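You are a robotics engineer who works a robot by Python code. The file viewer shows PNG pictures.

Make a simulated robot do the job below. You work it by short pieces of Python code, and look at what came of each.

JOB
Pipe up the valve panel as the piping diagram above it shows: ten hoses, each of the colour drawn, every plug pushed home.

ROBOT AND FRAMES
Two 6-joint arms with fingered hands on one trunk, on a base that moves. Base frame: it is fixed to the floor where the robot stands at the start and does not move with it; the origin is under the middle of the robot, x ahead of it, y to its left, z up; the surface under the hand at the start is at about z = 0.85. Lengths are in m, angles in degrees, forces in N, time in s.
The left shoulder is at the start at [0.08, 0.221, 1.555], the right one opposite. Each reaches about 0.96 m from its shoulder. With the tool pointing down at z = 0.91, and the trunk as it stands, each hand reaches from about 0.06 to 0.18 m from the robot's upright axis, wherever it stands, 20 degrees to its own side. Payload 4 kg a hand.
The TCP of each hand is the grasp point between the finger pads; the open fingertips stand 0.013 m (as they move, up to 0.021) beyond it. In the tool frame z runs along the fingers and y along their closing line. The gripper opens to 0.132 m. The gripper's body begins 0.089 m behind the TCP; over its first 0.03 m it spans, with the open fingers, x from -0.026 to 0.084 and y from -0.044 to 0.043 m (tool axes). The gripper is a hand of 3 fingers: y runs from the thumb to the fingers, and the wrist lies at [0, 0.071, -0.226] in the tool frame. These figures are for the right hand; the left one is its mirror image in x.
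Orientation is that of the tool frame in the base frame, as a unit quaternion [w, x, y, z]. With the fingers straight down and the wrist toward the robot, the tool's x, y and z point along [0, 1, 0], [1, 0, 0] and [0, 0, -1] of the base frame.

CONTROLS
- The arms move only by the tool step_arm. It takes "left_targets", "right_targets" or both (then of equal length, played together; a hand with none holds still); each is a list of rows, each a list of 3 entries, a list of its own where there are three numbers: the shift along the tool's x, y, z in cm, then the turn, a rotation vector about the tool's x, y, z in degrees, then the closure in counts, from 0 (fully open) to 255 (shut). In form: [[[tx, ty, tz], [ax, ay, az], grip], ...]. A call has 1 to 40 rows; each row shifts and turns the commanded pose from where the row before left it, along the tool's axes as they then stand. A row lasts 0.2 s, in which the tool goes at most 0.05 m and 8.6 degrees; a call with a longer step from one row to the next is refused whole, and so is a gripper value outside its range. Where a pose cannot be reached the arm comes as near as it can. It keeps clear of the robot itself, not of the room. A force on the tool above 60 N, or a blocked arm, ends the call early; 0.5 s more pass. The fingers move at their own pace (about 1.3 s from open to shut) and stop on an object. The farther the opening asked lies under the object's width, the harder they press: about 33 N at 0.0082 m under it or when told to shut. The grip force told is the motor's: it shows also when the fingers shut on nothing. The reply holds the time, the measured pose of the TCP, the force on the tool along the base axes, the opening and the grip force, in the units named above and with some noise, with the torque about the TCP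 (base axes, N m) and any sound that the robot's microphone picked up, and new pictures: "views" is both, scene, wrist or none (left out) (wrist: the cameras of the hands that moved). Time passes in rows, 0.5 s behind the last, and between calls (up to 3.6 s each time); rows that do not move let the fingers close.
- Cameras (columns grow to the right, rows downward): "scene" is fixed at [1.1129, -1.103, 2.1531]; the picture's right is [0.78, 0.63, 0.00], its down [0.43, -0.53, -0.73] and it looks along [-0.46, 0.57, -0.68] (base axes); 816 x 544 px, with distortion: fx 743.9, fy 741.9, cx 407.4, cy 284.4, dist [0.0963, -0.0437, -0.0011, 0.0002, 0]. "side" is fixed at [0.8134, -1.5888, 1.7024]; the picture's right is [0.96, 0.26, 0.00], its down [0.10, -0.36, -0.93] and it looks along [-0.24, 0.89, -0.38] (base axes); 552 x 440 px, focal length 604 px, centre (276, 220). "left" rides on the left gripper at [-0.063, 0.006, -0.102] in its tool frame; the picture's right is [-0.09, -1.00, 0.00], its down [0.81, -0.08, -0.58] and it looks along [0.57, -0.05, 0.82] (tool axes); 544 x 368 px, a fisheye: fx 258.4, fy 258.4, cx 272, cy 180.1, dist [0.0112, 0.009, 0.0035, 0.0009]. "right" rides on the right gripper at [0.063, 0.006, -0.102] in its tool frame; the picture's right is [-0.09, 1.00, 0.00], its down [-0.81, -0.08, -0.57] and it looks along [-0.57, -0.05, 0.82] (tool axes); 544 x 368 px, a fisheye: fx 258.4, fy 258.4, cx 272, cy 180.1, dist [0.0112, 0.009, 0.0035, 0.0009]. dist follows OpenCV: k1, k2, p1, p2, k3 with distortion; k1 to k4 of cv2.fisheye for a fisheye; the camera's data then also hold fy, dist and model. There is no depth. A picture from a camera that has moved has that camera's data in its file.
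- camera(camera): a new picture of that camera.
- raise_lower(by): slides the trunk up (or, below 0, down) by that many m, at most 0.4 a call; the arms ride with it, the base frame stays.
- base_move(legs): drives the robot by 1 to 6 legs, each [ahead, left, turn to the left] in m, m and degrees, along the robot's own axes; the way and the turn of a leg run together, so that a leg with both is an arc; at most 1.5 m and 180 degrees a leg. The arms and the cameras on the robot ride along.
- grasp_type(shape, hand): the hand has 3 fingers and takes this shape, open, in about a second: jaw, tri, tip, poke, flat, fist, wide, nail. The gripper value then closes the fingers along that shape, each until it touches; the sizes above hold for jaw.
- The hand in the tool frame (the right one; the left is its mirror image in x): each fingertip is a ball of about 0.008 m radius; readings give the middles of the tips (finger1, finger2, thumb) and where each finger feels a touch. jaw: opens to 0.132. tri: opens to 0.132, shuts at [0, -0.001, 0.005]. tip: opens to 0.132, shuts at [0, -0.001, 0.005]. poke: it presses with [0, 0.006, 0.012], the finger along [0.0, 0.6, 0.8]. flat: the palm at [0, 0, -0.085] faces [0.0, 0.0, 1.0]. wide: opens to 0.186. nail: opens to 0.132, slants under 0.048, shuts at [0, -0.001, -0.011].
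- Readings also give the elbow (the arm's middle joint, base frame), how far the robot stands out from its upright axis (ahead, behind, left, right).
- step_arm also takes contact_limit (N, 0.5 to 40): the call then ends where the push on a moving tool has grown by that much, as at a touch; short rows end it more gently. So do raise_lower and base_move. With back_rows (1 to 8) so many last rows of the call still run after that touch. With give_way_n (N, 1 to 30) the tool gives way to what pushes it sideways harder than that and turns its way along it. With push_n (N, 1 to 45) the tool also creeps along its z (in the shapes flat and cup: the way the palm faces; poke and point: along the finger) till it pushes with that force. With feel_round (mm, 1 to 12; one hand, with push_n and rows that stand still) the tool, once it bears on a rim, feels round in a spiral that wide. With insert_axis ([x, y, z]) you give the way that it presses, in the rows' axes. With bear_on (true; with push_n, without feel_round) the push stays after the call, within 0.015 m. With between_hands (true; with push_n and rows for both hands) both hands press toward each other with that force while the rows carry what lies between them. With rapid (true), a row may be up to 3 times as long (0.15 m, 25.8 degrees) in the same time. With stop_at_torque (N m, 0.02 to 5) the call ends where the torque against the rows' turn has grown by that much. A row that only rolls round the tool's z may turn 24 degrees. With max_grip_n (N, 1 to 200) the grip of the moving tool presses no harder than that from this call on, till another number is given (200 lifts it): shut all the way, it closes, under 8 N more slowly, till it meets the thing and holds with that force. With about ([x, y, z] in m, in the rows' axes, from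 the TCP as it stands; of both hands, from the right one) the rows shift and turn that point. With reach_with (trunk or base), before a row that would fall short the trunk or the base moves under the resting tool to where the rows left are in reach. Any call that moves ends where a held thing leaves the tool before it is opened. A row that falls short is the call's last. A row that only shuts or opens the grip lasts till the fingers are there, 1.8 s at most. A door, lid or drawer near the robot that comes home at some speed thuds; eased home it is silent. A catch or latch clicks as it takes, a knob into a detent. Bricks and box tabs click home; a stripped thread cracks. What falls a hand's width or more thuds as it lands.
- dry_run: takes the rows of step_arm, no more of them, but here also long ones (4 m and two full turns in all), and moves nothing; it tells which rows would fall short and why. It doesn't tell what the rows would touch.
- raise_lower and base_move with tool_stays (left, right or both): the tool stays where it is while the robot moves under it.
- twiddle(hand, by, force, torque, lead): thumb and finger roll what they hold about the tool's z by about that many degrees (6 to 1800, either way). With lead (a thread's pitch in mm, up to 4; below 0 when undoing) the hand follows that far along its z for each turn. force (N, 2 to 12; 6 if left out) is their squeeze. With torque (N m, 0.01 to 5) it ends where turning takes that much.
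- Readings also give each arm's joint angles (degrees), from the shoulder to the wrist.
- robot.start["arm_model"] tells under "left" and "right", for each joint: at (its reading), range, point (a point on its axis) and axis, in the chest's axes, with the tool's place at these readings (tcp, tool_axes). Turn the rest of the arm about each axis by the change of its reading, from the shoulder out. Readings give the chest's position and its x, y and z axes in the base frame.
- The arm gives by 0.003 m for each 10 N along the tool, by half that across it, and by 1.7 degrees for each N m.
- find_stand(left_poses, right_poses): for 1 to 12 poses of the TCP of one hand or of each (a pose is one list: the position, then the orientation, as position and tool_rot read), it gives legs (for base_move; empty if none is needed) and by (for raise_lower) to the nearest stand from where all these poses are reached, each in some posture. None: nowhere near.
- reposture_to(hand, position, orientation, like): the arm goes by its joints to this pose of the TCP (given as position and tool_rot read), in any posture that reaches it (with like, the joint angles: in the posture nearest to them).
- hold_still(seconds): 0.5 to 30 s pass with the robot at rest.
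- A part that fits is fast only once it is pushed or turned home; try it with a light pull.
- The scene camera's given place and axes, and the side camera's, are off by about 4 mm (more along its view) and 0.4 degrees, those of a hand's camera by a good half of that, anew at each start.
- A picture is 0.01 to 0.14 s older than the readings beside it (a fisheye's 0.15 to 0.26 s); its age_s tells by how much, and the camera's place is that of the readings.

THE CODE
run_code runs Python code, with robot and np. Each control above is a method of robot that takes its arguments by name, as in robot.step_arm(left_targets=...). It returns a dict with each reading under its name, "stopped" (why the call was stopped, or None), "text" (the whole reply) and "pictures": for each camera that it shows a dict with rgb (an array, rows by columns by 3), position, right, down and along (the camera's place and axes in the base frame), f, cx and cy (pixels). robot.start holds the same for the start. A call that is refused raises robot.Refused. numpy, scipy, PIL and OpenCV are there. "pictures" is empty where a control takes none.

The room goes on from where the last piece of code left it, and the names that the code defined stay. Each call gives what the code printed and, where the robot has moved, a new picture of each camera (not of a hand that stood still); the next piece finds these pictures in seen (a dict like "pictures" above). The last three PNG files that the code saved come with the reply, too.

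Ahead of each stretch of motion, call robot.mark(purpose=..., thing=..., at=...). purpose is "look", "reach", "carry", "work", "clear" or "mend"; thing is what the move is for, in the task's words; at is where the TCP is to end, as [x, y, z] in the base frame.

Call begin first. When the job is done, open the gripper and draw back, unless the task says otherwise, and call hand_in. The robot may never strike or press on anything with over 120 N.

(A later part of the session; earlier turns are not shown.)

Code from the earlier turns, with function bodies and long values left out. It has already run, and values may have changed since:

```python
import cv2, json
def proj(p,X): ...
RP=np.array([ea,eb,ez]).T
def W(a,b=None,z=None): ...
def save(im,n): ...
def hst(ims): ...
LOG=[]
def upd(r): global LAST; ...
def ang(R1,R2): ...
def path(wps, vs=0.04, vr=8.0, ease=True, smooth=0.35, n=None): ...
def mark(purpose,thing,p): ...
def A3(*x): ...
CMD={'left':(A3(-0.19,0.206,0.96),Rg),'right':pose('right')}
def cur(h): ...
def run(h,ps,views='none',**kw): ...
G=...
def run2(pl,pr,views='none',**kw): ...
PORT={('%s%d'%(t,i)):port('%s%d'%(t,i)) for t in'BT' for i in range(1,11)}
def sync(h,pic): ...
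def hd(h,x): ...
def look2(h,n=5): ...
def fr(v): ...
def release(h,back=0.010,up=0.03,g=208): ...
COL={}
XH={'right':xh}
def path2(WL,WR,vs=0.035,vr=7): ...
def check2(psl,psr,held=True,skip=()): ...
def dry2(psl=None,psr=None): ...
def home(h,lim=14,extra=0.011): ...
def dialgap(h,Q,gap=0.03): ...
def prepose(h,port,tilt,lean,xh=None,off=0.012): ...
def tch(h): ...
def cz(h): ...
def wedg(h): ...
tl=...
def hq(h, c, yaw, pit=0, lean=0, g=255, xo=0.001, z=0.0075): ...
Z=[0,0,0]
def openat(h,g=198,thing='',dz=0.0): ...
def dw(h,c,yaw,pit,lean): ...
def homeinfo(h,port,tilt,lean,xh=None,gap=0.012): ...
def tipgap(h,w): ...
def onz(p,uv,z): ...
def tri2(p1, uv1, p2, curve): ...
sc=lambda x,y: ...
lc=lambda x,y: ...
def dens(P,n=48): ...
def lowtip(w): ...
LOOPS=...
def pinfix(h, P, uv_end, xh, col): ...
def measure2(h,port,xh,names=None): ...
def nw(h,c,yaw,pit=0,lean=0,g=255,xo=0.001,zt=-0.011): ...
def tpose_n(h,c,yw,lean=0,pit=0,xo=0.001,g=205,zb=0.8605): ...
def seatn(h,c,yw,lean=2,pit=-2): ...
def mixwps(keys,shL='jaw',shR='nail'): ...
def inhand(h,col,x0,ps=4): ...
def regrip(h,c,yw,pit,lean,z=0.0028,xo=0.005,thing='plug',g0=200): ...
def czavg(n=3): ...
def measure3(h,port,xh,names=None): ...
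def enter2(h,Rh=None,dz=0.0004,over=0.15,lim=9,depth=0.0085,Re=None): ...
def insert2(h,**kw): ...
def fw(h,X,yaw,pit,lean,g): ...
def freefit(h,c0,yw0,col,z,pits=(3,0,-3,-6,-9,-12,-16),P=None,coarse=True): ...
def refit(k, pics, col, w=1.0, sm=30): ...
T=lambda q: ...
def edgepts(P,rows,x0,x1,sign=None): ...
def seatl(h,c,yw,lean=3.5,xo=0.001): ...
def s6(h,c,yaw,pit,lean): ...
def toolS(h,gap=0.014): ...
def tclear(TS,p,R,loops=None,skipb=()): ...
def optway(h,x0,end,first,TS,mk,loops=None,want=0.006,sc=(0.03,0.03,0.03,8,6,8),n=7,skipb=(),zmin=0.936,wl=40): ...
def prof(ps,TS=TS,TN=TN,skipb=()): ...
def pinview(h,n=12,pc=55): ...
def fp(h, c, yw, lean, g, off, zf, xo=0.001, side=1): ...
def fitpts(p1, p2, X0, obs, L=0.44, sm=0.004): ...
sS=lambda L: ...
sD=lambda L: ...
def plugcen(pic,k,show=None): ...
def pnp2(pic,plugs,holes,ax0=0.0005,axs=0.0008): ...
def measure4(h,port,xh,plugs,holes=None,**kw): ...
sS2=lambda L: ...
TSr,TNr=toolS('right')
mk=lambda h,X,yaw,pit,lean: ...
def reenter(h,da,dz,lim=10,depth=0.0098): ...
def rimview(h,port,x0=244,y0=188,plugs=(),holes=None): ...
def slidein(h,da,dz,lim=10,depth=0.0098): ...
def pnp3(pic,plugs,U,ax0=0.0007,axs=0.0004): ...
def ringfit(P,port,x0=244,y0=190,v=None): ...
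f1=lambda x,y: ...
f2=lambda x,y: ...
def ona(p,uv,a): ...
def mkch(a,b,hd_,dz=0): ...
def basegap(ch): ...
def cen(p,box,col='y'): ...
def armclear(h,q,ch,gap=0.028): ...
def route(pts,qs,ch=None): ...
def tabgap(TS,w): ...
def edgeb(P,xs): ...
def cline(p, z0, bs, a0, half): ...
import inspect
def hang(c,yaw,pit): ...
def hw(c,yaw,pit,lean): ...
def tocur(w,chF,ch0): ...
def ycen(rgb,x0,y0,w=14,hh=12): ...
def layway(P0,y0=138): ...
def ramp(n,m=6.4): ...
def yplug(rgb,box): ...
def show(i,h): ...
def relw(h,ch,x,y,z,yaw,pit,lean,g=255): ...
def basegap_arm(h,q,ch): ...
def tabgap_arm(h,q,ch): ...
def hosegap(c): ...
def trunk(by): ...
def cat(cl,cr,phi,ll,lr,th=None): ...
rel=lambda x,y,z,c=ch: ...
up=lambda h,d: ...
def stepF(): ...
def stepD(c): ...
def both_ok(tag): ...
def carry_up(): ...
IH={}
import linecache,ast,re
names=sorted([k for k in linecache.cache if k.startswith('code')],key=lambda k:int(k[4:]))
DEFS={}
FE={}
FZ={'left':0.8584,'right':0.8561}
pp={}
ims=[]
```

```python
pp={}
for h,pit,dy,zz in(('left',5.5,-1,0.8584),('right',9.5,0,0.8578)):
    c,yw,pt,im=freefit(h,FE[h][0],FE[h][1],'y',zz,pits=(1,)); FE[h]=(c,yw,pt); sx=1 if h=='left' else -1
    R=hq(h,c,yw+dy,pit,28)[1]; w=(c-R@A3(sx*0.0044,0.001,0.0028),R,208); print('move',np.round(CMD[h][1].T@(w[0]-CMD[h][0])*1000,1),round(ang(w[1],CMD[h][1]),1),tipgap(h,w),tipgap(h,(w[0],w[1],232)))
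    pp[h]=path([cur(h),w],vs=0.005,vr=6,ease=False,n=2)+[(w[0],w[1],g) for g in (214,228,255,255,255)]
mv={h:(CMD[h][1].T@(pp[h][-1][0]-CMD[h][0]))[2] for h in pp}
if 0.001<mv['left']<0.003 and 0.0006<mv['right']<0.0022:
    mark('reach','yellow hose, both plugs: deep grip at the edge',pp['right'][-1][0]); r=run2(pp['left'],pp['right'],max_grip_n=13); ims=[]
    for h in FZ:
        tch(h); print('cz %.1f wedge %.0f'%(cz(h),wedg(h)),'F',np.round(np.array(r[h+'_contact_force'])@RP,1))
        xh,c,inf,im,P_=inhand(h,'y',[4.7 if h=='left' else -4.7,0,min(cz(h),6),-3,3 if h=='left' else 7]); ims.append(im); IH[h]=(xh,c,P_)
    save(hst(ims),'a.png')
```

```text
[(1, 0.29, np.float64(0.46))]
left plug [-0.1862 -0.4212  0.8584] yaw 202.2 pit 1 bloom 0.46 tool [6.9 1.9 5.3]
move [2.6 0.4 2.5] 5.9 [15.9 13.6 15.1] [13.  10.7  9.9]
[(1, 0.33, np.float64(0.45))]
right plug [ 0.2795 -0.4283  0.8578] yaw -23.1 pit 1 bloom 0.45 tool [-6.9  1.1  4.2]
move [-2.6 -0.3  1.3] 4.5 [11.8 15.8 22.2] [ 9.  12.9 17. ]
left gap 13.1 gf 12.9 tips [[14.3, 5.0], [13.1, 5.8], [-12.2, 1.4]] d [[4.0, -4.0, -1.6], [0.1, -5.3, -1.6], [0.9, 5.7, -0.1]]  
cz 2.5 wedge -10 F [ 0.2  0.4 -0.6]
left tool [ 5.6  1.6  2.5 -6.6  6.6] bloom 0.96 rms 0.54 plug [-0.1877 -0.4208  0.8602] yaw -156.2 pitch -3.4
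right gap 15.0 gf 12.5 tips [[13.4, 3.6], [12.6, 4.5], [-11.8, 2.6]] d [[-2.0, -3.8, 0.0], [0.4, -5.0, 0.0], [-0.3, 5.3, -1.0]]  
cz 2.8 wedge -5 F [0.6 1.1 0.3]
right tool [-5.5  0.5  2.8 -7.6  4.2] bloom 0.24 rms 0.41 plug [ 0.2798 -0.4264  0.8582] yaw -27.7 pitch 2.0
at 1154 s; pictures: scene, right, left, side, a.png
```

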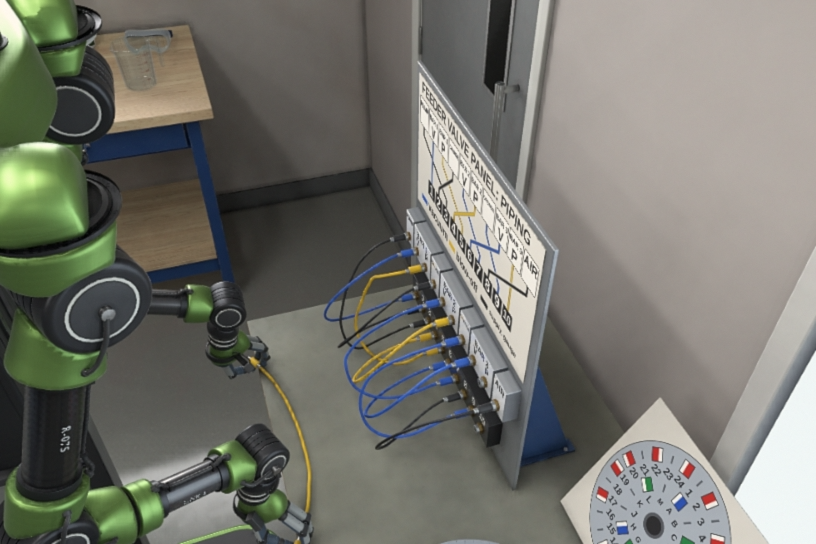

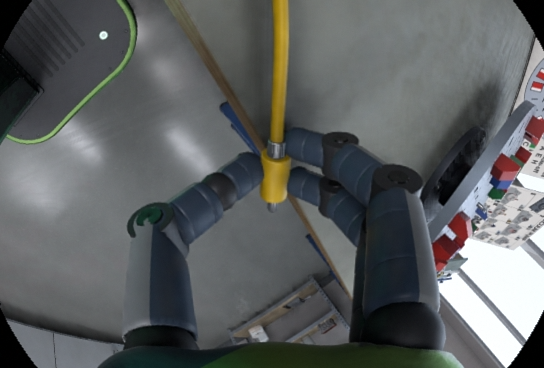

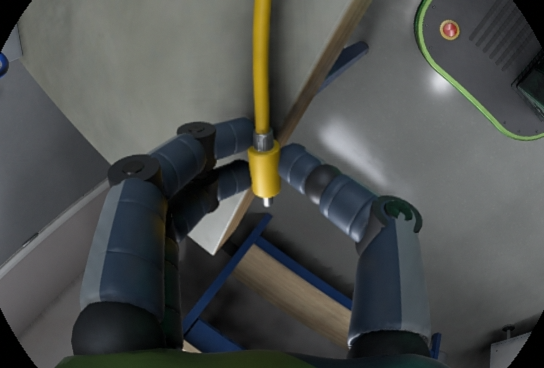

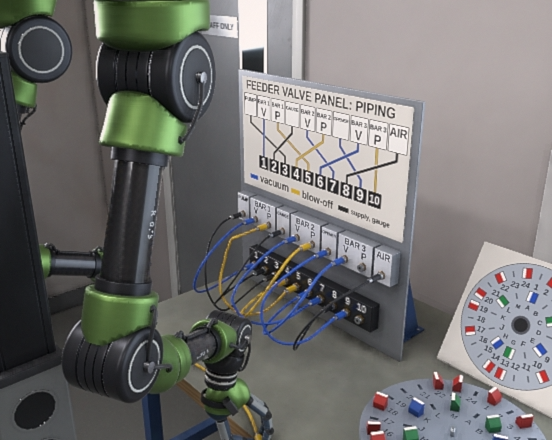

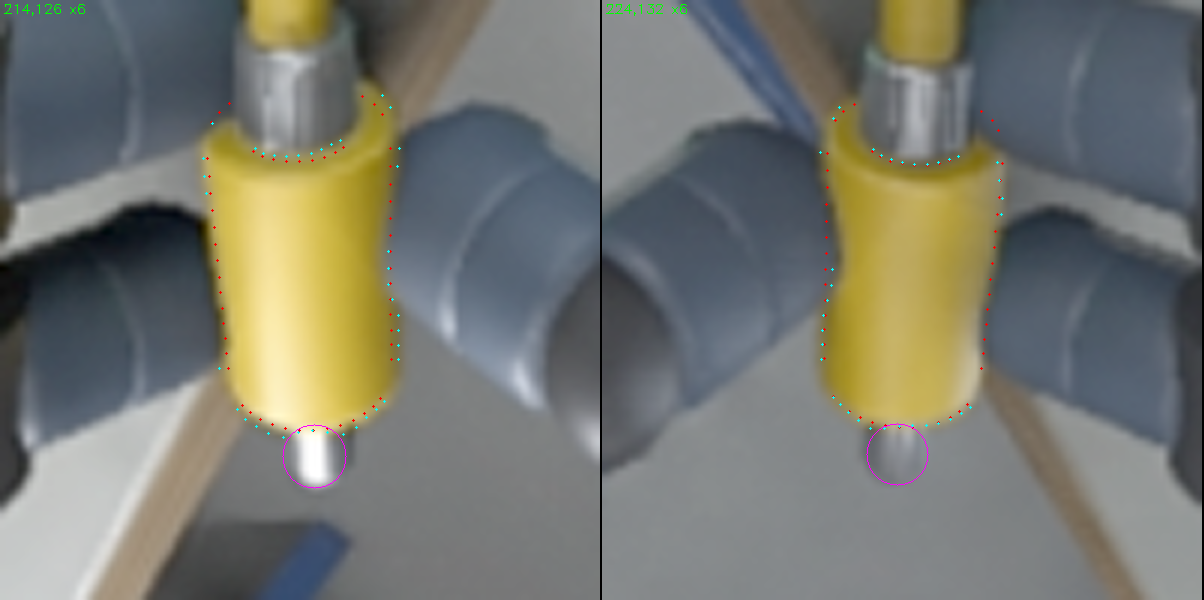

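```python
czavg(5); tch('left'); tch('right')
for h in FZ:
    xh,c,inf,im,P_=inhand(h,'y',[4.7 if h=='left' else -4.7,0,1.3 if h=='left' else 2.4,-6,3 if h=='left' else 7]); IH[h]=(xh,c,P_)
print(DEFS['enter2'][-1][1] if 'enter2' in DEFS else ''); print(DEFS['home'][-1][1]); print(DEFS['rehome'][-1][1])
```

```text
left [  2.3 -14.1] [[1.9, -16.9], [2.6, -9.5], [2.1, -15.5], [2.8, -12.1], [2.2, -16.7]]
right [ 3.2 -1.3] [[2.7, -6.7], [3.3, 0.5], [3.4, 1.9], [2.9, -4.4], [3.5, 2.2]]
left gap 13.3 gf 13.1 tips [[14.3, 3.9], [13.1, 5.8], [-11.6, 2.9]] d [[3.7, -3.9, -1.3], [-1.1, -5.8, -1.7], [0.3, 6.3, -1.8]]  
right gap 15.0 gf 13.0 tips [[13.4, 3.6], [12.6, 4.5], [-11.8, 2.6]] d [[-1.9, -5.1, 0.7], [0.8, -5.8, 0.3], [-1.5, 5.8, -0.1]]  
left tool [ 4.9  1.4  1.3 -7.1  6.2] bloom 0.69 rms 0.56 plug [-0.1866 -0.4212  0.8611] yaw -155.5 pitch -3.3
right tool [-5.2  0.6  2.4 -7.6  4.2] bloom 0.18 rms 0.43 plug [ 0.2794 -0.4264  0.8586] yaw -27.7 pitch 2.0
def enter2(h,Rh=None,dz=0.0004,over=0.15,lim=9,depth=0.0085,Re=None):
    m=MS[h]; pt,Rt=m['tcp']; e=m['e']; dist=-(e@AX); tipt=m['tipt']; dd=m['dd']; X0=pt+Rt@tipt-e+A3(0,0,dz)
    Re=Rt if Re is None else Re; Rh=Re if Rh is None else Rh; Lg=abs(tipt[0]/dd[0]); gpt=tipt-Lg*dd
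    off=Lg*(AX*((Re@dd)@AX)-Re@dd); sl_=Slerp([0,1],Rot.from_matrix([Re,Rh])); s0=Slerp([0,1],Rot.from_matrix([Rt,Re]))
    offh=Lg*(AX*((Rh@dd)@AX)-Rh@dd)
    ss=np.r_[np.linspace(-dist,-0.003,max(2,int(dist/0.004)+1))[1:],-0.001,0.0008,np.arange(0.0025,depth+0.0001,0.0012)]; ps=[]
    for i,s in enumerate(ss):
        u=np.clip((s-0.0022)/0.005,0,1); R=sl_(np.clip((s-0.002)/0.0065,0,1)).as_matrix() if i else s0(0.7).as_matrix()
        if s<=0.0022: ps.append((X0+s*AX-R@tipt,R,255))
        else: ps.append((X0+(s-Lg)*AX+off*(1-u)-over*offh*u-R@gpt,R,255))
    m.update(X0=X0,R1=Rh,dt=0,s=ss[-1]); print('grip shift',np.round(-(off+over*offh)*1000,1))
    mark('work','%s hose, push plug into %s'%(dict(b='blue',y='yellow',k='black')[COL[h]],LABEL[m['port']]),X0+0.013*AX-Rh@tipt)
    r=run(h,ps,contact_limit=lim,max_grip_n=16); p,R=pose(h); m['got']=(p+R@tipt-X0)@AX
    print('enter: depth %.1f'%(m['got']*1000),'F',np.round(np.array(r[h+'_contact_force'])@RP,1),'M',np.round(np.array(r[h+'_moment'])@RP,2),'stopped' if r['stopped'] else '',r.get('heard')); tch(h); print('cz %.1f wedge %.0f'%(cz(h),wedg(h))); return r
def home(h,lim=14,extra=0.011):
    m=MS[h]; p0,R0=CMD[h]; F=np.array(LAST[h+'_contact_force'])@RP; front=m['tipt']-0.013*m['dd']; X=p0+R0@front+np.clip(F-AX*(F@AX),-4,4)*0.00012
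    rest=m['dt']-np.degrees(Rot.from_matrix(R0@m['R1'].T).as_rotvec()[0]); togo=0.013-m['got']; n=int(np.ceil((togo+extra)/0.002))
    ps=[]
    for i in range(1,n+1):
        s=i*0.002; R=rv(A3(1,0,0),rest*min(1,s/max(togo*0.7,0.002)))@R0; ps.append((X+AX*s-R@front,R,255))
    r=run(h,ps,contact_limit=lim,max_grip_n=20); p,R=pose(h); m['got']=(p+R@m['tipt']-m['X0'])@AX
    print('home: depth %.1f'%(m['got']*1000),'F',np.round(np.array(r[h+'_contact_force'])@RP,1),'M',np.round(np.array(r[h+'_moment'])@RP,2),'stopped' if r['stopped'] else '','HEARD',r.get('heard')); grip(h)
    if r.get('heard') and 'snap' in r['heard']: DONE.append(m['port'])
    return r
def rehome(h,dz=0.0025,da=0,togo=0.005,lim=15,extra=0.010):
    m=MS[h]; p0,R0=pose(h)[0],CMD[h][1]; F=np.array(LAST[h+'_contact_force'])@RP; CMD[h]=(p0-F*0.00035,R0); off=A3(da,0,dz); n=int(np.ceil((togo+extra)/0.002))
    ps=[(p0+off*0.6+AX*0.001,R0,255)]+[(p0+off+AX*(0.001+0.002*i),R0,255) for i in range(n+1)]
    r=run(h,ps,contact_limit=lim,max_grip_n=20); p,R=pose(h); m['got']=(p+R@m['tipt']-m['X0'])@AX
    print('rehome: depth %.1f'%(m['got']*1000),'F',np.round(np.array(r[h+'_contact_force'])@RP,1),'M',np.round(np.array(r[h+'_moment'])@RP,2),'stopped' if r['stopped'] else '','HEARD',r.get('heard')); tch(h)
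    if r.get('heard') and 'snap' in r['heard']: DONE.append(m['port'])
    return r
at 1157 s; pictures: scene, side
```

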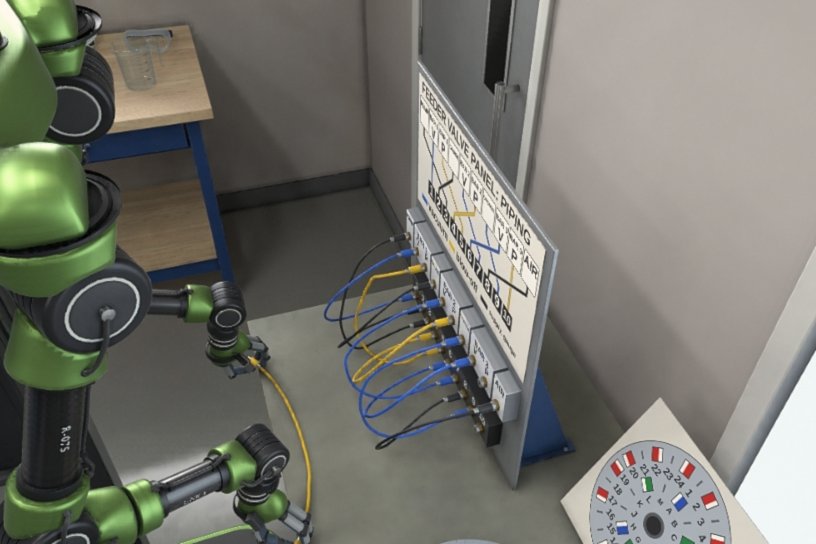

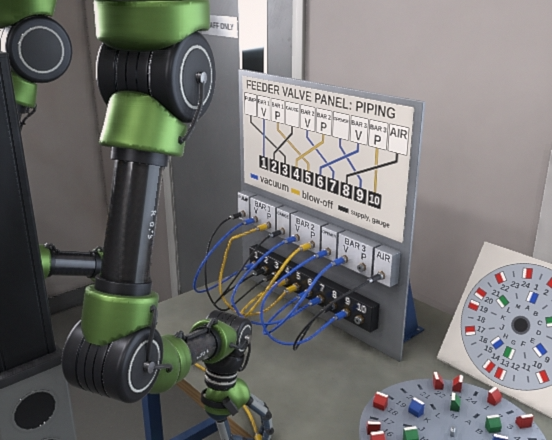

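```python
def wl(l,h):
    t_=l.get(h+'_touch')
    if not t_ or any(t is None for t in t_) or l[h+'_grasp_force']<9 or l[h+'_shape']!='jaw': return None
    T_=np.array(l[h+'_fingertips']); a_=[np.degrees(np.arctan2(t[2]-T_[k][2],abs(t[1]-T_[k][1]))) for k,t in enumerate(t_)]
    return int(round((a_[0]+a_[1]+2*a_[2])/4))
for h in('left','right'):
    seq=[];t0=None
    for l in LOG[56:]:
        w_=wl(l,h)
        if w_ is None:
            if len(seq)>2: print(h,t0,round(tl-t0),seq,'->',round(l[h+'_finger_gap']*1000),l[h+'_grasp_force'])
            seq=[]
        else:
            if not seq: t0=l['clock']
            tl=l['clock']; seq.append(str(w_)+('S' if l.get('heard') and 'snap' in l['heard'] else ''))
```

```text
left 180.6 11 ['-6', '-6', '3', '-2', '-2', '-4'] -> 19 0.1
left 247.7 23 ['3', '2', '3', '0', '3', '-2', '-3', '-8', '-3', '4', '-12S'] -> 0 18.4
left 447.7 29 ['-13', '-9', '-9', '-7', '-10', '-13', '-3', '-5', '-1', '-10', '-9', '-16', '-15', '-5S'] -> 21 0.0
left 538.3 19 ['16', '14', '13', '14S', '14', '15'] -> 0 10.8
left 624.5 12 ['-16', '-12', '-13', '-15', '-19', '-27S'] -> 23 0.0
left 660.3 41 ['1', '-1', '0', '4', '5', '0', '5', '3', '3', '0', '5S', '0', '3', '1', '-6', '-2S'] -> 24 0.0
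left 725.7 9 ['-5', '3', '-1', '1', '-2'] -> 25 0.1
left 738.7 21 ['-5', '-5', '-3', '1', '10', '4', '0', '-4', '-4', '0', '2', '4S'] -> 32 0.0
left 797.3 17 ['4', '4', '5', '3', '3', '1', '-4', '-3S'] -> 23 0.1
left 851.4 17 ['-8', '-7', '-8', '-6', '-10', '-17', '-14', '-13S'] -> 24 0.0
left 910.7 11 ['-2', '-8', '-13'] -> 11 8.8
left 926.0 21 ['-11', '-10S', '-16', '-10', '-14', '-15', '-23', '-19', '-23'] -> 12 8.8
left 948.7 5 ['-23', '-13', '-35S'] -> 29 0.1
left 987.4 60 ['4', '1', '-1', '-1', '-3'] -> 0 13.0
left 1144.8 6 ['6', '1', '5', '6', '6'] -> 26 0.1
right 213.9 4 ['6', '-1', '1S'] -> 23 0.1
right 256.2 12 ['19', '-3', '2', '4', '4', '0'] -> 5 10.0
right 300.7 4 ['18', '23', '22'] -> 0 5.5
right 312.0 5 ['60', '21', '27'] -> 17 0.1
right 346.2 11 ['18', '16', '15', '21'] -> 17 0.0
right 398.3 15 ['-1', '0', '0', '4', '4', '-5S'] -> 23 0.1
right 464.2 26 ['6', '-4', '4', '-1', '1S', '-3', '-1', '-4', '-3', '4S'] -> 21 0.0
right 524.4 25 ['22', '18', '-8', '-10', '-7', '-9', '-15', '-17', '-13', '-3', '-12S'] -> 15 0.1
right 669.9 15 ['3', '-3', '-5', '-4', '9', '4', '5S'] -> 33 0.1
right 734.8 41 ['0', '-4', '1', '-1', '1', '-1', '2', '1', '0', '4', '-2', '-2', '-2', '-2S', '2', '0', '-2', '0', '-1S'] -> 24 0.2
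right 800.9 29 ['-6', '2', '-6', '-4', '0', '5S', '6', '-2', '4', '1S'] -> 25 0.1
right 855.1 27 ['-5', '-2', '2', '-5', '-2', '5S', '-4', '-8', '-6', '-12S'] -> 25 0.0
right 906.2 22 ['-18', '-23', '-23', '-10', '-9', '-7', '-6', '-4S'] -> 24 0.0
right 1144.8 6 ['5', '5', '7', '6', '5'] -> 25 0.1
at 1157 s; pictures: none, as the robot has not moved
```

```python
p,R=CMD['left']; p1=p+R@A3(0.0002,0,-0.0011)
mark('reach','yellow hose, left plug: grip 1 mm less deep',p1)
r=run('left',[(p,R,222),(p,R,214),(p1,R,214),(p1,R,214),(p1,R,228),(p1,R,255),(p1,R,255),(p1,R,255)],max_grip_n=13); tch('left'); czavg(3)
xh,c,inf,im,P_=inhand('left','y',[4.7,0,min(cz('left'),6),-6,3]); IH['left']=(xh,c,P_); save(im,'a.png')
```

```text
left gap 14.1 gf 13.0 tips [[13.0, 3.6], [13.2, 4.0], [-12.1, 2.0]] d [[4.0, -5.3, 1.1], [-0.9, -6.0, 0.3], [0.3, 6.2, 0.3]]  
left [ 3.  -3.2] [[3.1, -2.6], [2.9, -4.6], [3.1, -2.2]]
right [ 3.2 -1.1] [[3.1, -1.5], [3.3, 0.0], [3.0, -1.8]]
left tool [ 6.2  1.   3.1 -5.   0.4] bloom 0.54 rms 0.49 plug [-0.1893 -0.4222  0.8597] yaw -154.7 pitch 2.8
at 1161 s; pictures: scene, side, a.png
```

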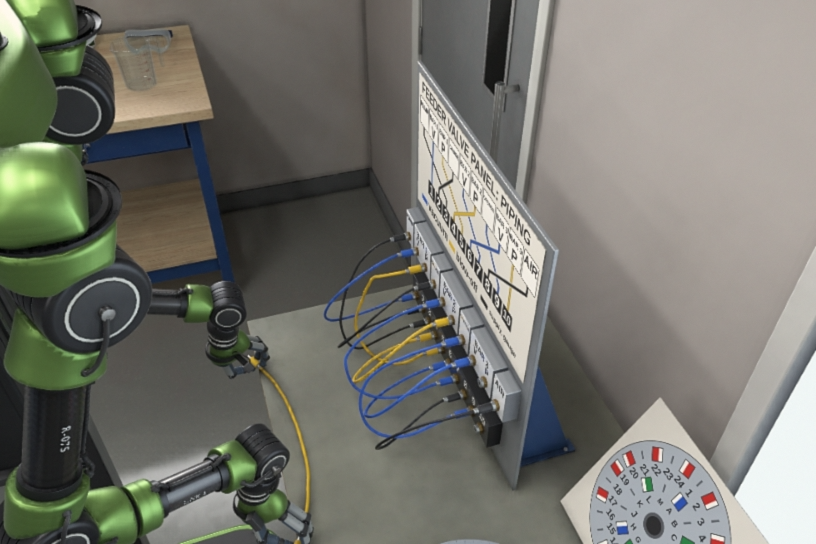

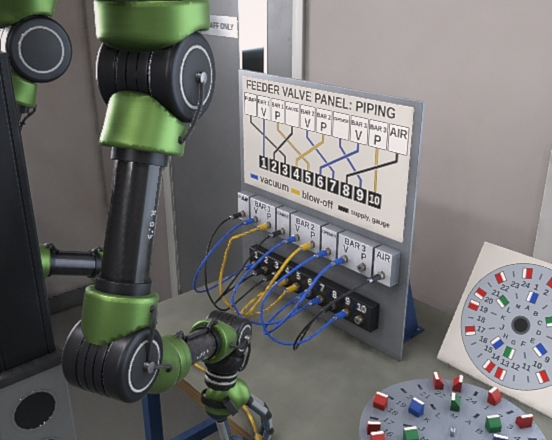

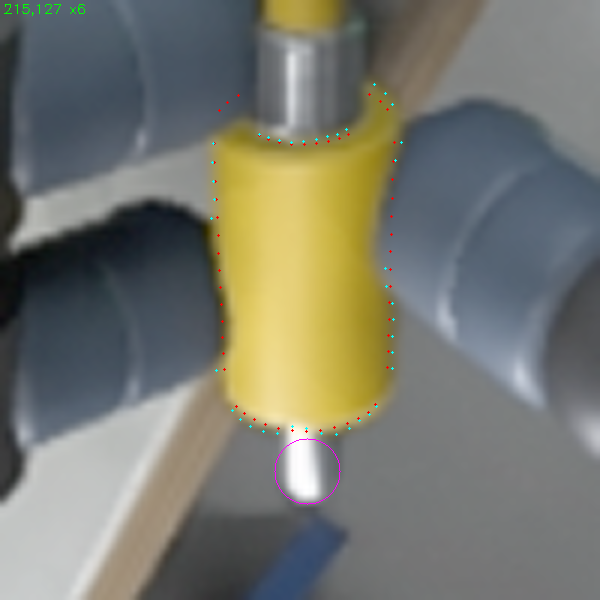

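```python
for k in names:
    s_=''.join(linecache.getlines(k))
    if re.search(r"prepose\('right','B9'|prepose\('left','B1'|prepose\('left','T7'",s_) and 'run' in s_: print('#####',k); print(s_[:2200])
print({k:np.round(LOOPS[k][::max(1,len(LOOPS[k])//14)],3).tolist() for k in('h10','h7','h8')})
```

```text
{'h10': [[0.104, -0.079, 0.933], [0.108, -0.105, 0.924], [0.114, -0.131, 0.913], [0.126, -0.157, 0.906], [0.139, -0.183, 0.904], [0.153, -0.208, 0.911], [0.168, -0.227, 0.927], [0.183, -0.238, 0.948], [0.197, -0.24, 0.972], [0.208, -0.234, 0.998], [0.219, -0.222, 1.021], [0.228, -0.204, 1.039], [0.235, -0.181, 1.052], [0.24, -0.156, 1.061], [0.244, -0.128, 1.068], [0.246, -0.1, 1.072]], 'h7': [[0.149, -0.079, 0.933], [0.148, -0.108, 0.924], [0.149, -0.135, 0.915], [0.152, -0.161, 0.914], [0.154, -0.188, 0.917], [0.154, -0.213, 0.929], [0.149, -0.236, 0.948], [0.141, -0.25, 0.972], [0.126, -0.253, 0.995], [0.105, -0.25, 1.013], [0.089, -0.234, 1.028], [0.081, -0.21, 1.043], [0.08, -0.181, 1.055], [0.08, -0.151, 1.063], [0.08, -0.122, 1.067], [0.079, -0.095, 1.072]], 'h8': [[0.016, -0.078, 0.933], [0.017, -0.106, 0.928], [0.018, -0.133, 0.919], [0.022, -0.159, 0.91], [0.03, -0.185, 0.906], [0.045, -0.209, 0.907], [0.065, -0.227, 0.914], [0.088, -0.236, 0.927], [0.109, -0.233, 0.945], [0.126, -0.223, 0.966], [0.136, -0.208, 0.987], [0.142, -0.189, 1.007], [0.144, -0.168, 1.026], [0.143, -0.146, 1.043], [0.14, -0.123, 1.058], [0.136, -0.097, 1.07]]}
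at 1161 s; pictures: none, as the robot has not moved
```

```python
XH['left']=np.array([5.9,1.0,2.7,-5.3,1.5]); XH['right']=np.array([-5.4,0.6,2.8,-7.6,4.6]); HELD={h:hd(h,XH[h]) for h in XH}; COL['left']=COL['right']='y'
for h in XH: sync(h,look2(h,4))
for ln in(50,54,58): print(ln,homeinfo('right','B10',4.6,ln,XH['right']),homeinfo('right','B10',6.5,ln,XH['right']))
upw=lambda h,d:(CMD[h][0]+A3(0,0,d),CMD[h][1],255)
WR=[cur('right'),upw('right',0.02),dw('right',(0.272,-0.40,0.93),-5,12,32),dw('right',(0.272,-0.34,0.955),35,12,40),dw('right',(0.268,-0.262,0.945),68,9,50),dw('right',(0.243,-0.175,0.937),83,7,56),dw('right',(0.212,-0.115,0.935),85,6,56),prepose('right','B10',5.5,55)]
WL=[cur('left'),upw('left',0.02),dw('left',(-0.168,-0.41,0.93),193,14,30),dw('left',(-0.135,-0.39,0.97),182,15,33),dw('left',(-0.085,-0.372,0.99),172,14,35),dw('left',(-0.03,-0.36,1.0),168,13,36),dw('left',(0.0,-0.352,1.005),165,12,36),dw('left',(0.015,-0.35,1.005),164,12,36)]
psl,psr=path2(WL,WR,vs=0.024,vr=6); ol,orr=check2(psl,psr); print(dialgap('right',orr['Q'],0.014)); prof(psr,TSr,TNr); dry2(psl,psr)
print([round(float(np.degrees(np.arctan2(*(w[1]@HELD['right'][1])[[1,0]])))) for w in psr])
```

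```text
50 (46, (0.0114, 'finger', 'botblk'), (0.024, 'tip', 'h7')) (48, (0.0115, 'finger', 'botblk'), (0.023, 'tip', 'h7'))
54 (42, (0.0114, 'finger', 'botblk'), (0.025, 'tip', 'h7')) (44, (0.0115, 'finger', 'botblk'), (0.024, 'tip', 'h7'))
58 (37, (0.0114, 'finger', 'botblk'), (0.026, 'tip', 'h7')) (40, (0.0115, 'finger', 'botblk'), (0.024, 'tip', 'h7'))
left n 31 ikerr 0.0000 margin 7.1@30 [ -50.  -19.  117.   -8. -108.   32.] maxstep 6 clear 0.086 cam-table@0 end [ -50.  -19.  117.   -8. -108.   32.]
right n 31 ikerr 0.0000 margin 20.4@4 [-27. -32. 112.  -4. -95.  36.] maxstep 10 clear 0.015 hand-dial@23 end [   6.   21.   54.   17.  -68. -102.]
arms ((np.float64(0.106), 'wrist', 'elbow'), 30) loops (0.091, 'tip', 'h5', 27, array([-0.023, -0.248,  0.971])) (0.025, 'tip', 'h7', 30, array([ 0.149, -0.079,  0.933]))
span [0.469 0.454 0.435 0.425 0.413 0.398 0.381 0.36  0.335 0.325 0.329] max 0.469
left row max 1.7 cm 4.3 deg; right row max 2.3 cm 6.8 deg; 
(0.031, 'hand', 23)
168cam/h7 s10 | 167cam/h7 s19 | 161fin/h10 s33 | 153fin/h10 s47 | 145fin/h10 s59 | 139fin/h10 s66 | 134fin/h10 s70 | 129fin/h10 s75 | 125fin/h10 s79 | 120fin/h10 s81 | 116fin/h10 s80 | 111fin/h10 s78 | 104fin/h10 s75 | 97fin/h10 s72 | 90fin/h10 s69 | 82fin/h10 s65 | 75fin/h10 s60 | 68fin/h10 s50 | 61fin/h10 s39 | 54fin/h10 s30 | 49fin/h10 s24 | 43fin/h10 s19 | 37fin/h10 s15 | 37fin/h10 s15 | 38fin/h10 s18 | 41fin/h10 s24 | 43fin/h10 s33 | 43han/h10 s43 | 38tip/h7 s37 | 29tip/h7 s26 | 25tip/h7 s21
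dry: every row is in reach
[-27, -27, -24, -19, -12, -7, -2, 3, 9, 14, 19, 24, 29, 34, 39, 44, 49, 54, 59, 64, 68, 73, 77, 81, 83, 83, 84, 84, 86, 88, 89]
at 1161 s; pictures: scene, side
```

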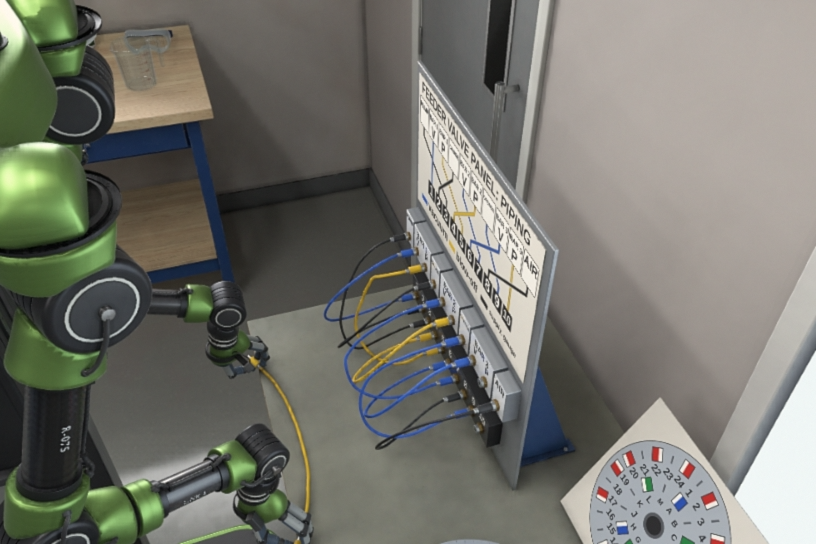

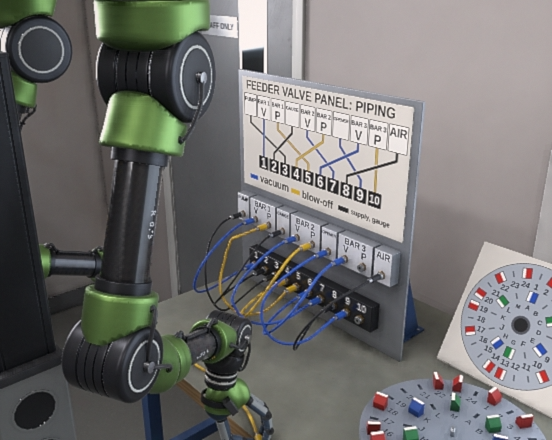

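```python
WR[4]=dw('right',(0.26,-0.262,0.945),69,9,50); WR[5]=dw('right',(0.235,-0.175,0.937),84,7,55); WR[6]=dw('right',(0.209,-0.115,0.935),85,6,55); WR[7]=prepose('right','B10',5.5,54)
psl,psr=path2(WL,WR,vs=0.024,vr=6); ol,orr=check2(psl,psr); print(dialgap('right',orr['Q'],0.014))
if dry2(psl,psr):
    mark('carry','yellow hose to port 10',psr[-1][0]); r=run2(psl,psr,max_grip_n=13); both_ok('at B10'); print(np.array(r['right_contact_force'])@RP,np.array(r['left_contact_force'])@RP)
    xh,c,inf,im,P_=inhand('right','y',[-5.4,0.6,min(cz('right'),5),-7,5]); save(hst([im,cv2.resize(G(P_['rgb'],0.7),None,fx=2,fy=2,interpolation=cv2.INTER_CUBIC)]),'b.png')
    print({k:np.round(proj(P_,W(PORT[k]))).tolist() for k in PORT})
```

```text
left n 31 ikerr 0.0000 margin 7.1@30 [ -50.  -19.  117.   -8. -108.   32.] maxstep 6 clear 0.086 cam-table@0 end [ -50.  -19.  117.   -8. -108.   32.]
right n 31 ikerr 0.0000 margin 20.4@4 [-27. -32. 112.  -4. -95.  36.] maxstep 10 clear 0.021 tip-B9@30 end [   5.   20.   55.   16.  -68. -101.]
arms ((np.float64(0.105), 'wrist', 'elbow'), 30) loops (0.091, 'tip', 'h5', 27, array([-0.023, -0.248,  0.971])) (0.025, 'tip', 'h7', 30, array([ 0.149, -0.079,  0.933]))
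span [0.469 0.454 0.435 0.424 0.413 0.397 0.377 0.354 0.329 0.322 0.329] max 0.469
left row max 1.7 cm 4.3 deg; right row max 2.3 cm 6.8 deg; 
(0.039, 'hand', 24)
dry: every row is in reach
-- at B10 1168.7
left gap 14.0 gf 13.2 tips [[13.0, 5.4], [13.2, 4.0], [-12.1, 2.0]] d [[3.2, -4.6, -1.7], [-1.1, -6.6, -0.6], [0.9, 6.4, -0.3]]  
   cz 2.6 wedge -8
right gap 14.9 gf 12.9 tips [[13.4, 3.6], [12.6, 4.5], [-11.8, 2.6]] d [[-2.0, -4.2, 0.4], [1.5, -5.6, 0.4], [-1.0, 6.5, -0.5]]  
   cz 3.3 wedge 0
[-0.3605  0.0056 -0.7   ] [-0.4633  0.5342 -1.2   ]
right tool [-5.9  0.6  3.2 -7.1  4.3] bloom 0.43 rms 0.43 plug [ 0.1937 -0.0821  0.9317] yaw 88.8 pitch 0.9
{'B1': [402.0, 83.0], 'B2': [398.0, 88.0], 'B3': [392.0, 94.0], 'B4': [386.0, 102.0], 'B5': [378.0, 111.0], 'B6': [368.0, 123.0], 'B7': [354.0, 138.0], 'B8': [336.0, 159.0], 'B9': [311.0, 186.0], 'B10': [275.0, 224.0], 'T1': [472.0, 104.0], 'T2': [474.0, 112.0], 'T3': [477.0, 123.0], 'T4': [479.0, 136.0], 'T5': [482.0, 154.0], 'T6': [485.0, 177.0], 'T7': [488.0, 210.0], 'T8': [489.0, 258.0], 'T9': [483.0, 328.0], 'T10': [460.0, 426.0]}
at 1169 s; pictures: scene, right, left, side, b.png
```

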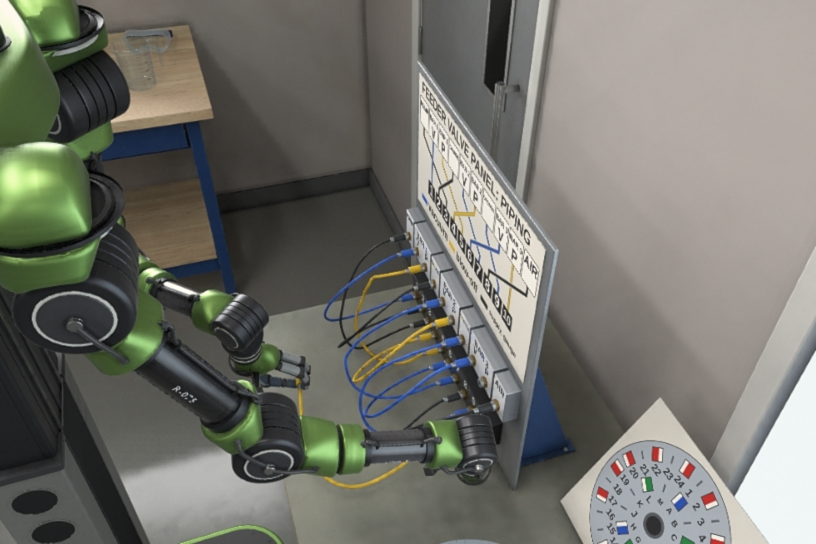

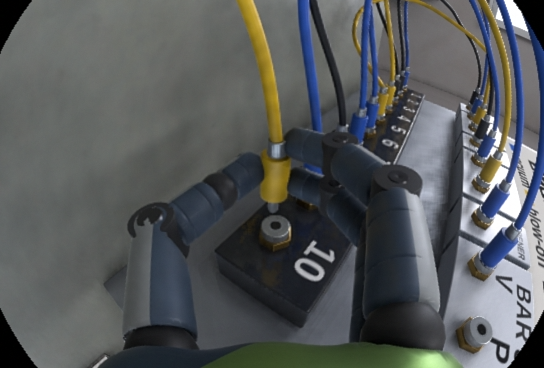

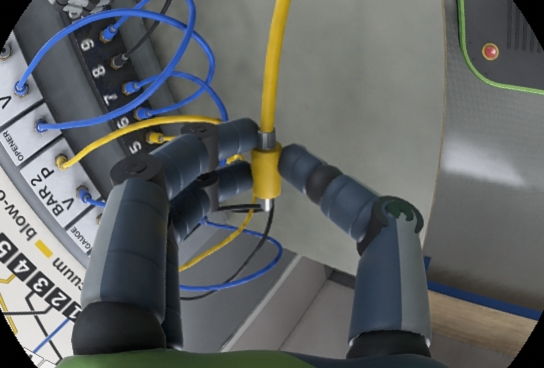

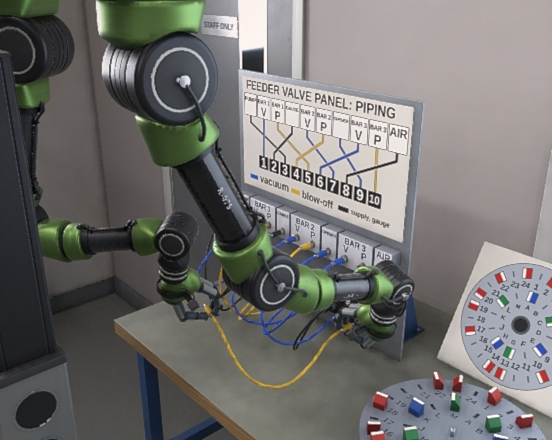

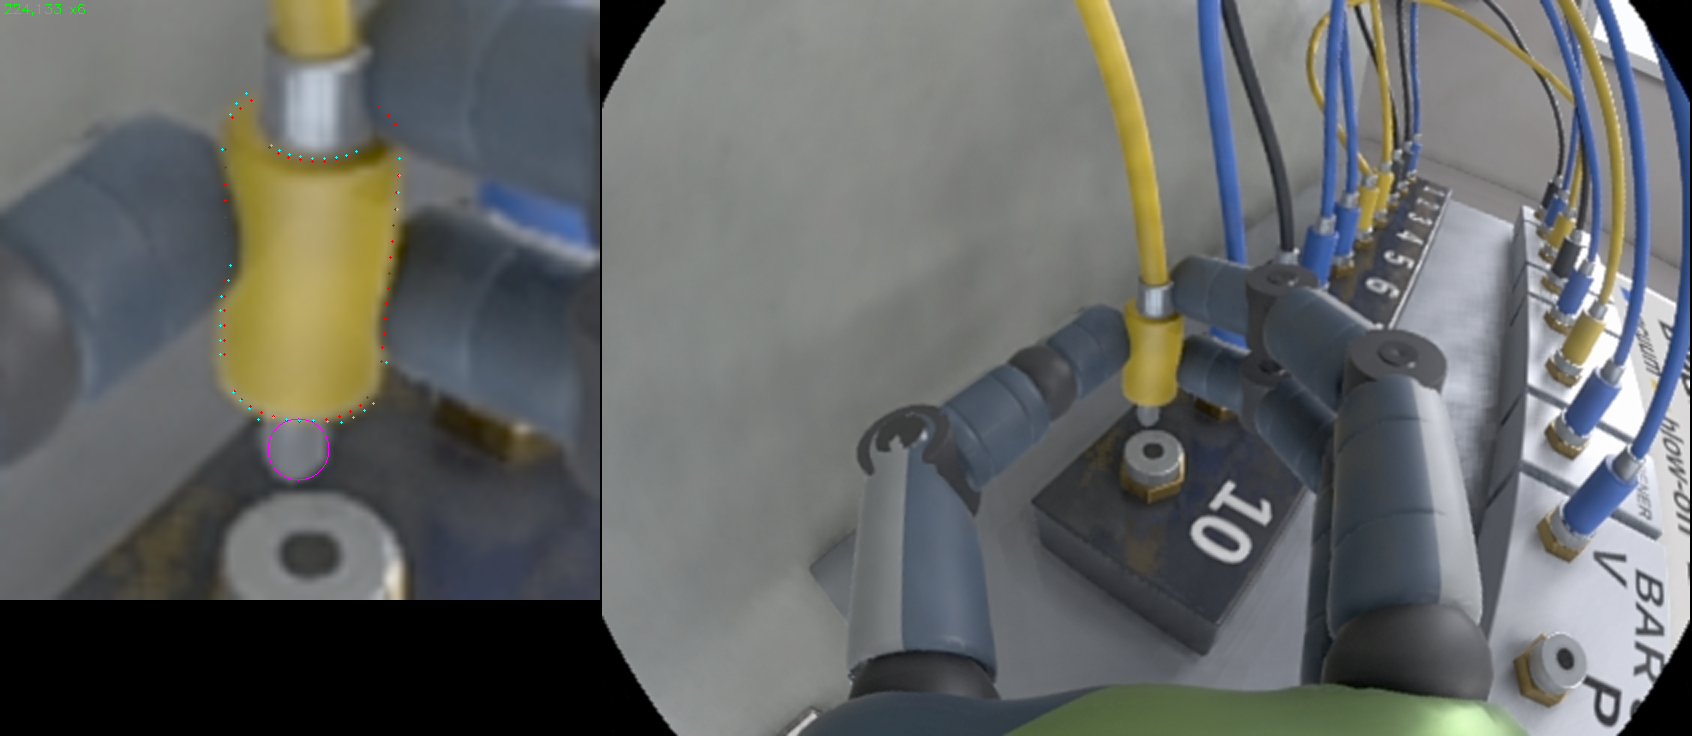

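```python
xh=np.array([-5.6,0.6,3.0,-7.2,4.4])
e=measure4('right','B10',xh,['T8','T7','T6','T5','B6','B5'],['B10','T9']); P_=pinview('right')
e=measure4('right','B10',xh,['T8','T7','T6','T5','B6','B5'],['B10','T9'])
```

```text
pnp2 [-0.3 -0.6 -0.3] [ 0.05  0.08 -0.04] ax 0.8 sd [0.4 0.7 0.7] {'B10': [-0.1, 0.1], 'T8': [-0.2, -0.3], 'T7': [0.3, -0.9], 'T6': [-0.2, 0.6], 'T5': [0.6, 0.4]}
held [-5.6  0.6  3.  -7.2  4.4] tip-hole [  1.2 -13.1  -1.3] yaw 88.9 pitch 0.8 tilt 5.8
pin crop origin 251 185 x12
pnp2 [-0.3 -0.6 -0.3] [ 0.05  0.08 -0.04] ax 0.8 sd [0.4 0.7 0.7] {'B10': [-0.1, 0.1], 'T8': [-0.2, -0.3], 'T7': [0.3, -0.9], 'T6': [-0.2, 0.6], 'T5': [0.6, 0.4]}
held [-5.6  0.6  3.  -7.2  4.4] tip-hole [  1.2 -13.1  -1.3] yaw 88.9 pitch 0.8 tilt 5.8
at 1169 s; pictures: c.png, a.png
```

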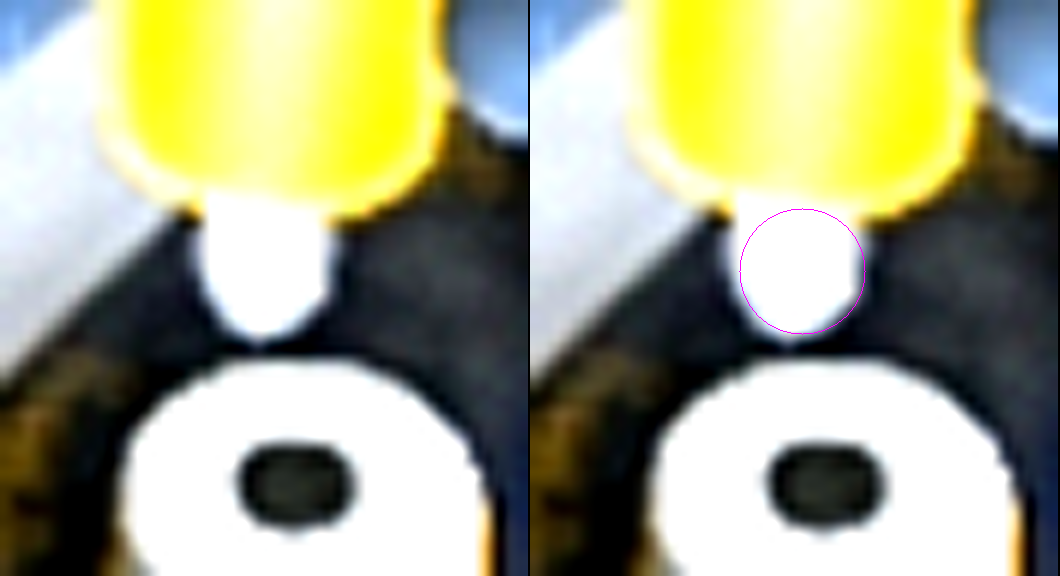

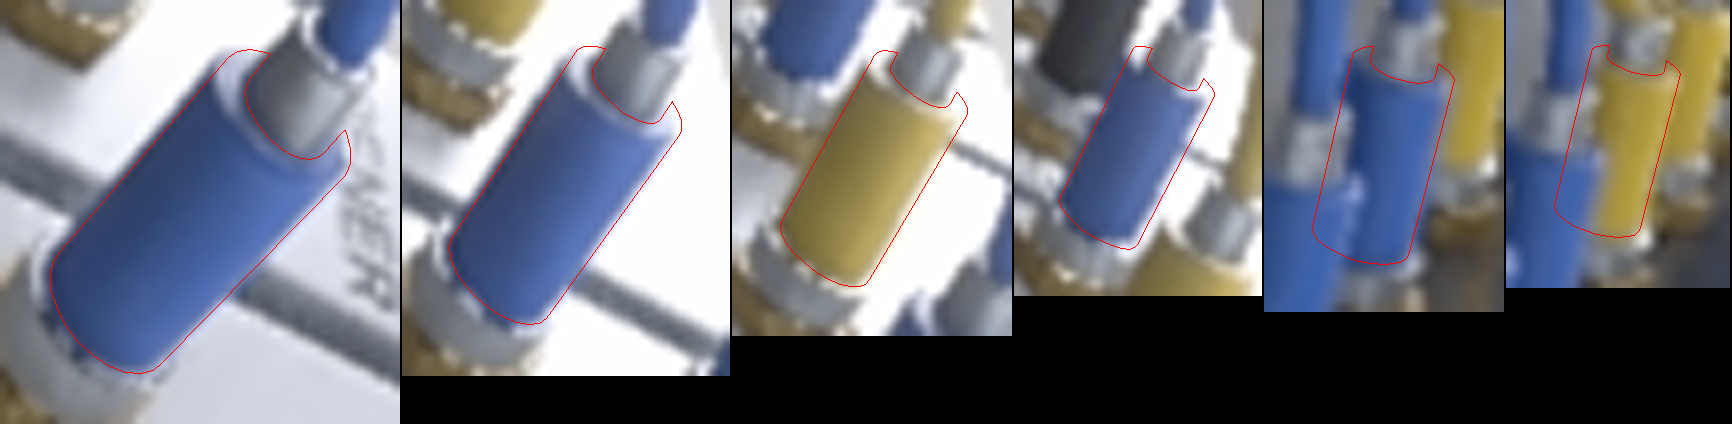

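```python
xh=np.array([-5.6,0.6,3.0,-7.8,3.9])
e=measure4('right','B10',xh,['T8','T7','T6','T5'],['B10','T9'])
r=insert2('right',up=0.0006,dz=0.0003); tch('left'); print('L cz %.1f wedge %.0f'%(cz('left'),wedg('left')))
P_=look2('right',4); save(cv2.resize(G(P_['rgb'][120:280,200:360],0.7),None,fx=6,fy=6,interpolation=cv2.INTER_CUBIC),'a.png')
```

```text
pnp2 [-0.3 -0.6 -0.3] [ 0.05  0.08 -0.04] ax 0.8 sd [0.4 0.7 0.7] {'B10': [-0.1, 0.1], 'T8': [-0.2, -0.3], 'T7': [0.3, -0.9], 'T6': [-0.2, 0.6], 'T5': [0.6, 0.4]}
held [-5.6  0.6  3.  -7.8  3.9] tip-hole [  1.5 -13.1  -1.4] yaw 88.1 pitch 0.6 tilt 5.8
grip shift [ 0.7 -0.   0.3]
enter: depth 7.2 F [ 0.4 -4.1 -1.4] M [ 0.01 -0.02  0.03]  None
right gap 14.5 gf 15.9 tips [[13.4, 3.6], [13.4, 3.3], [-11.8, 2.6]] d [[-2.5, -5.9, 0.5], [0.0, -6.7, 0.7], [-0.9, 5.8, -0.3]]  
cz 3.2 wedge 1
home: depth 14.1 F [ 2.3 -9.9  4.2] M [0.04 0.03 0.08] stopped HEARD snap
right gap 0.0142 gf 19.5 touch [[0.008, 0.01, 0.0046], [-0.0109, 0.0081, 0.0046], [-0.0008, -0.0061, 0.0018]] [16, -12, 17]
['T3', 'B5', 'B6', 'T8', 'B4', 'T6', 'B7', 'T5', 'B8', 'T10', 'B3', 'T1', 'B2', 'T4', 'B1', 'T2', 'B9', 'T7', 'B10']
left gap 13.9 gf 12.5 tips [[13.0, 5.4], [13.2, 4.0], [-12.1, 2.0]] d [[2.7, -4.6, -1.2], [-0.2, -6.3, 0.0], [0.7, 6.4, -0.9]] snap stopped in row 9 (right hand): the force on the tool changed by as much as was asked; the commanded pose now lies on the row's line, as far along as the tool got
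L cz 2.6 wedge -8
at 1174 s; pictures: scene, right, side, a.png
```

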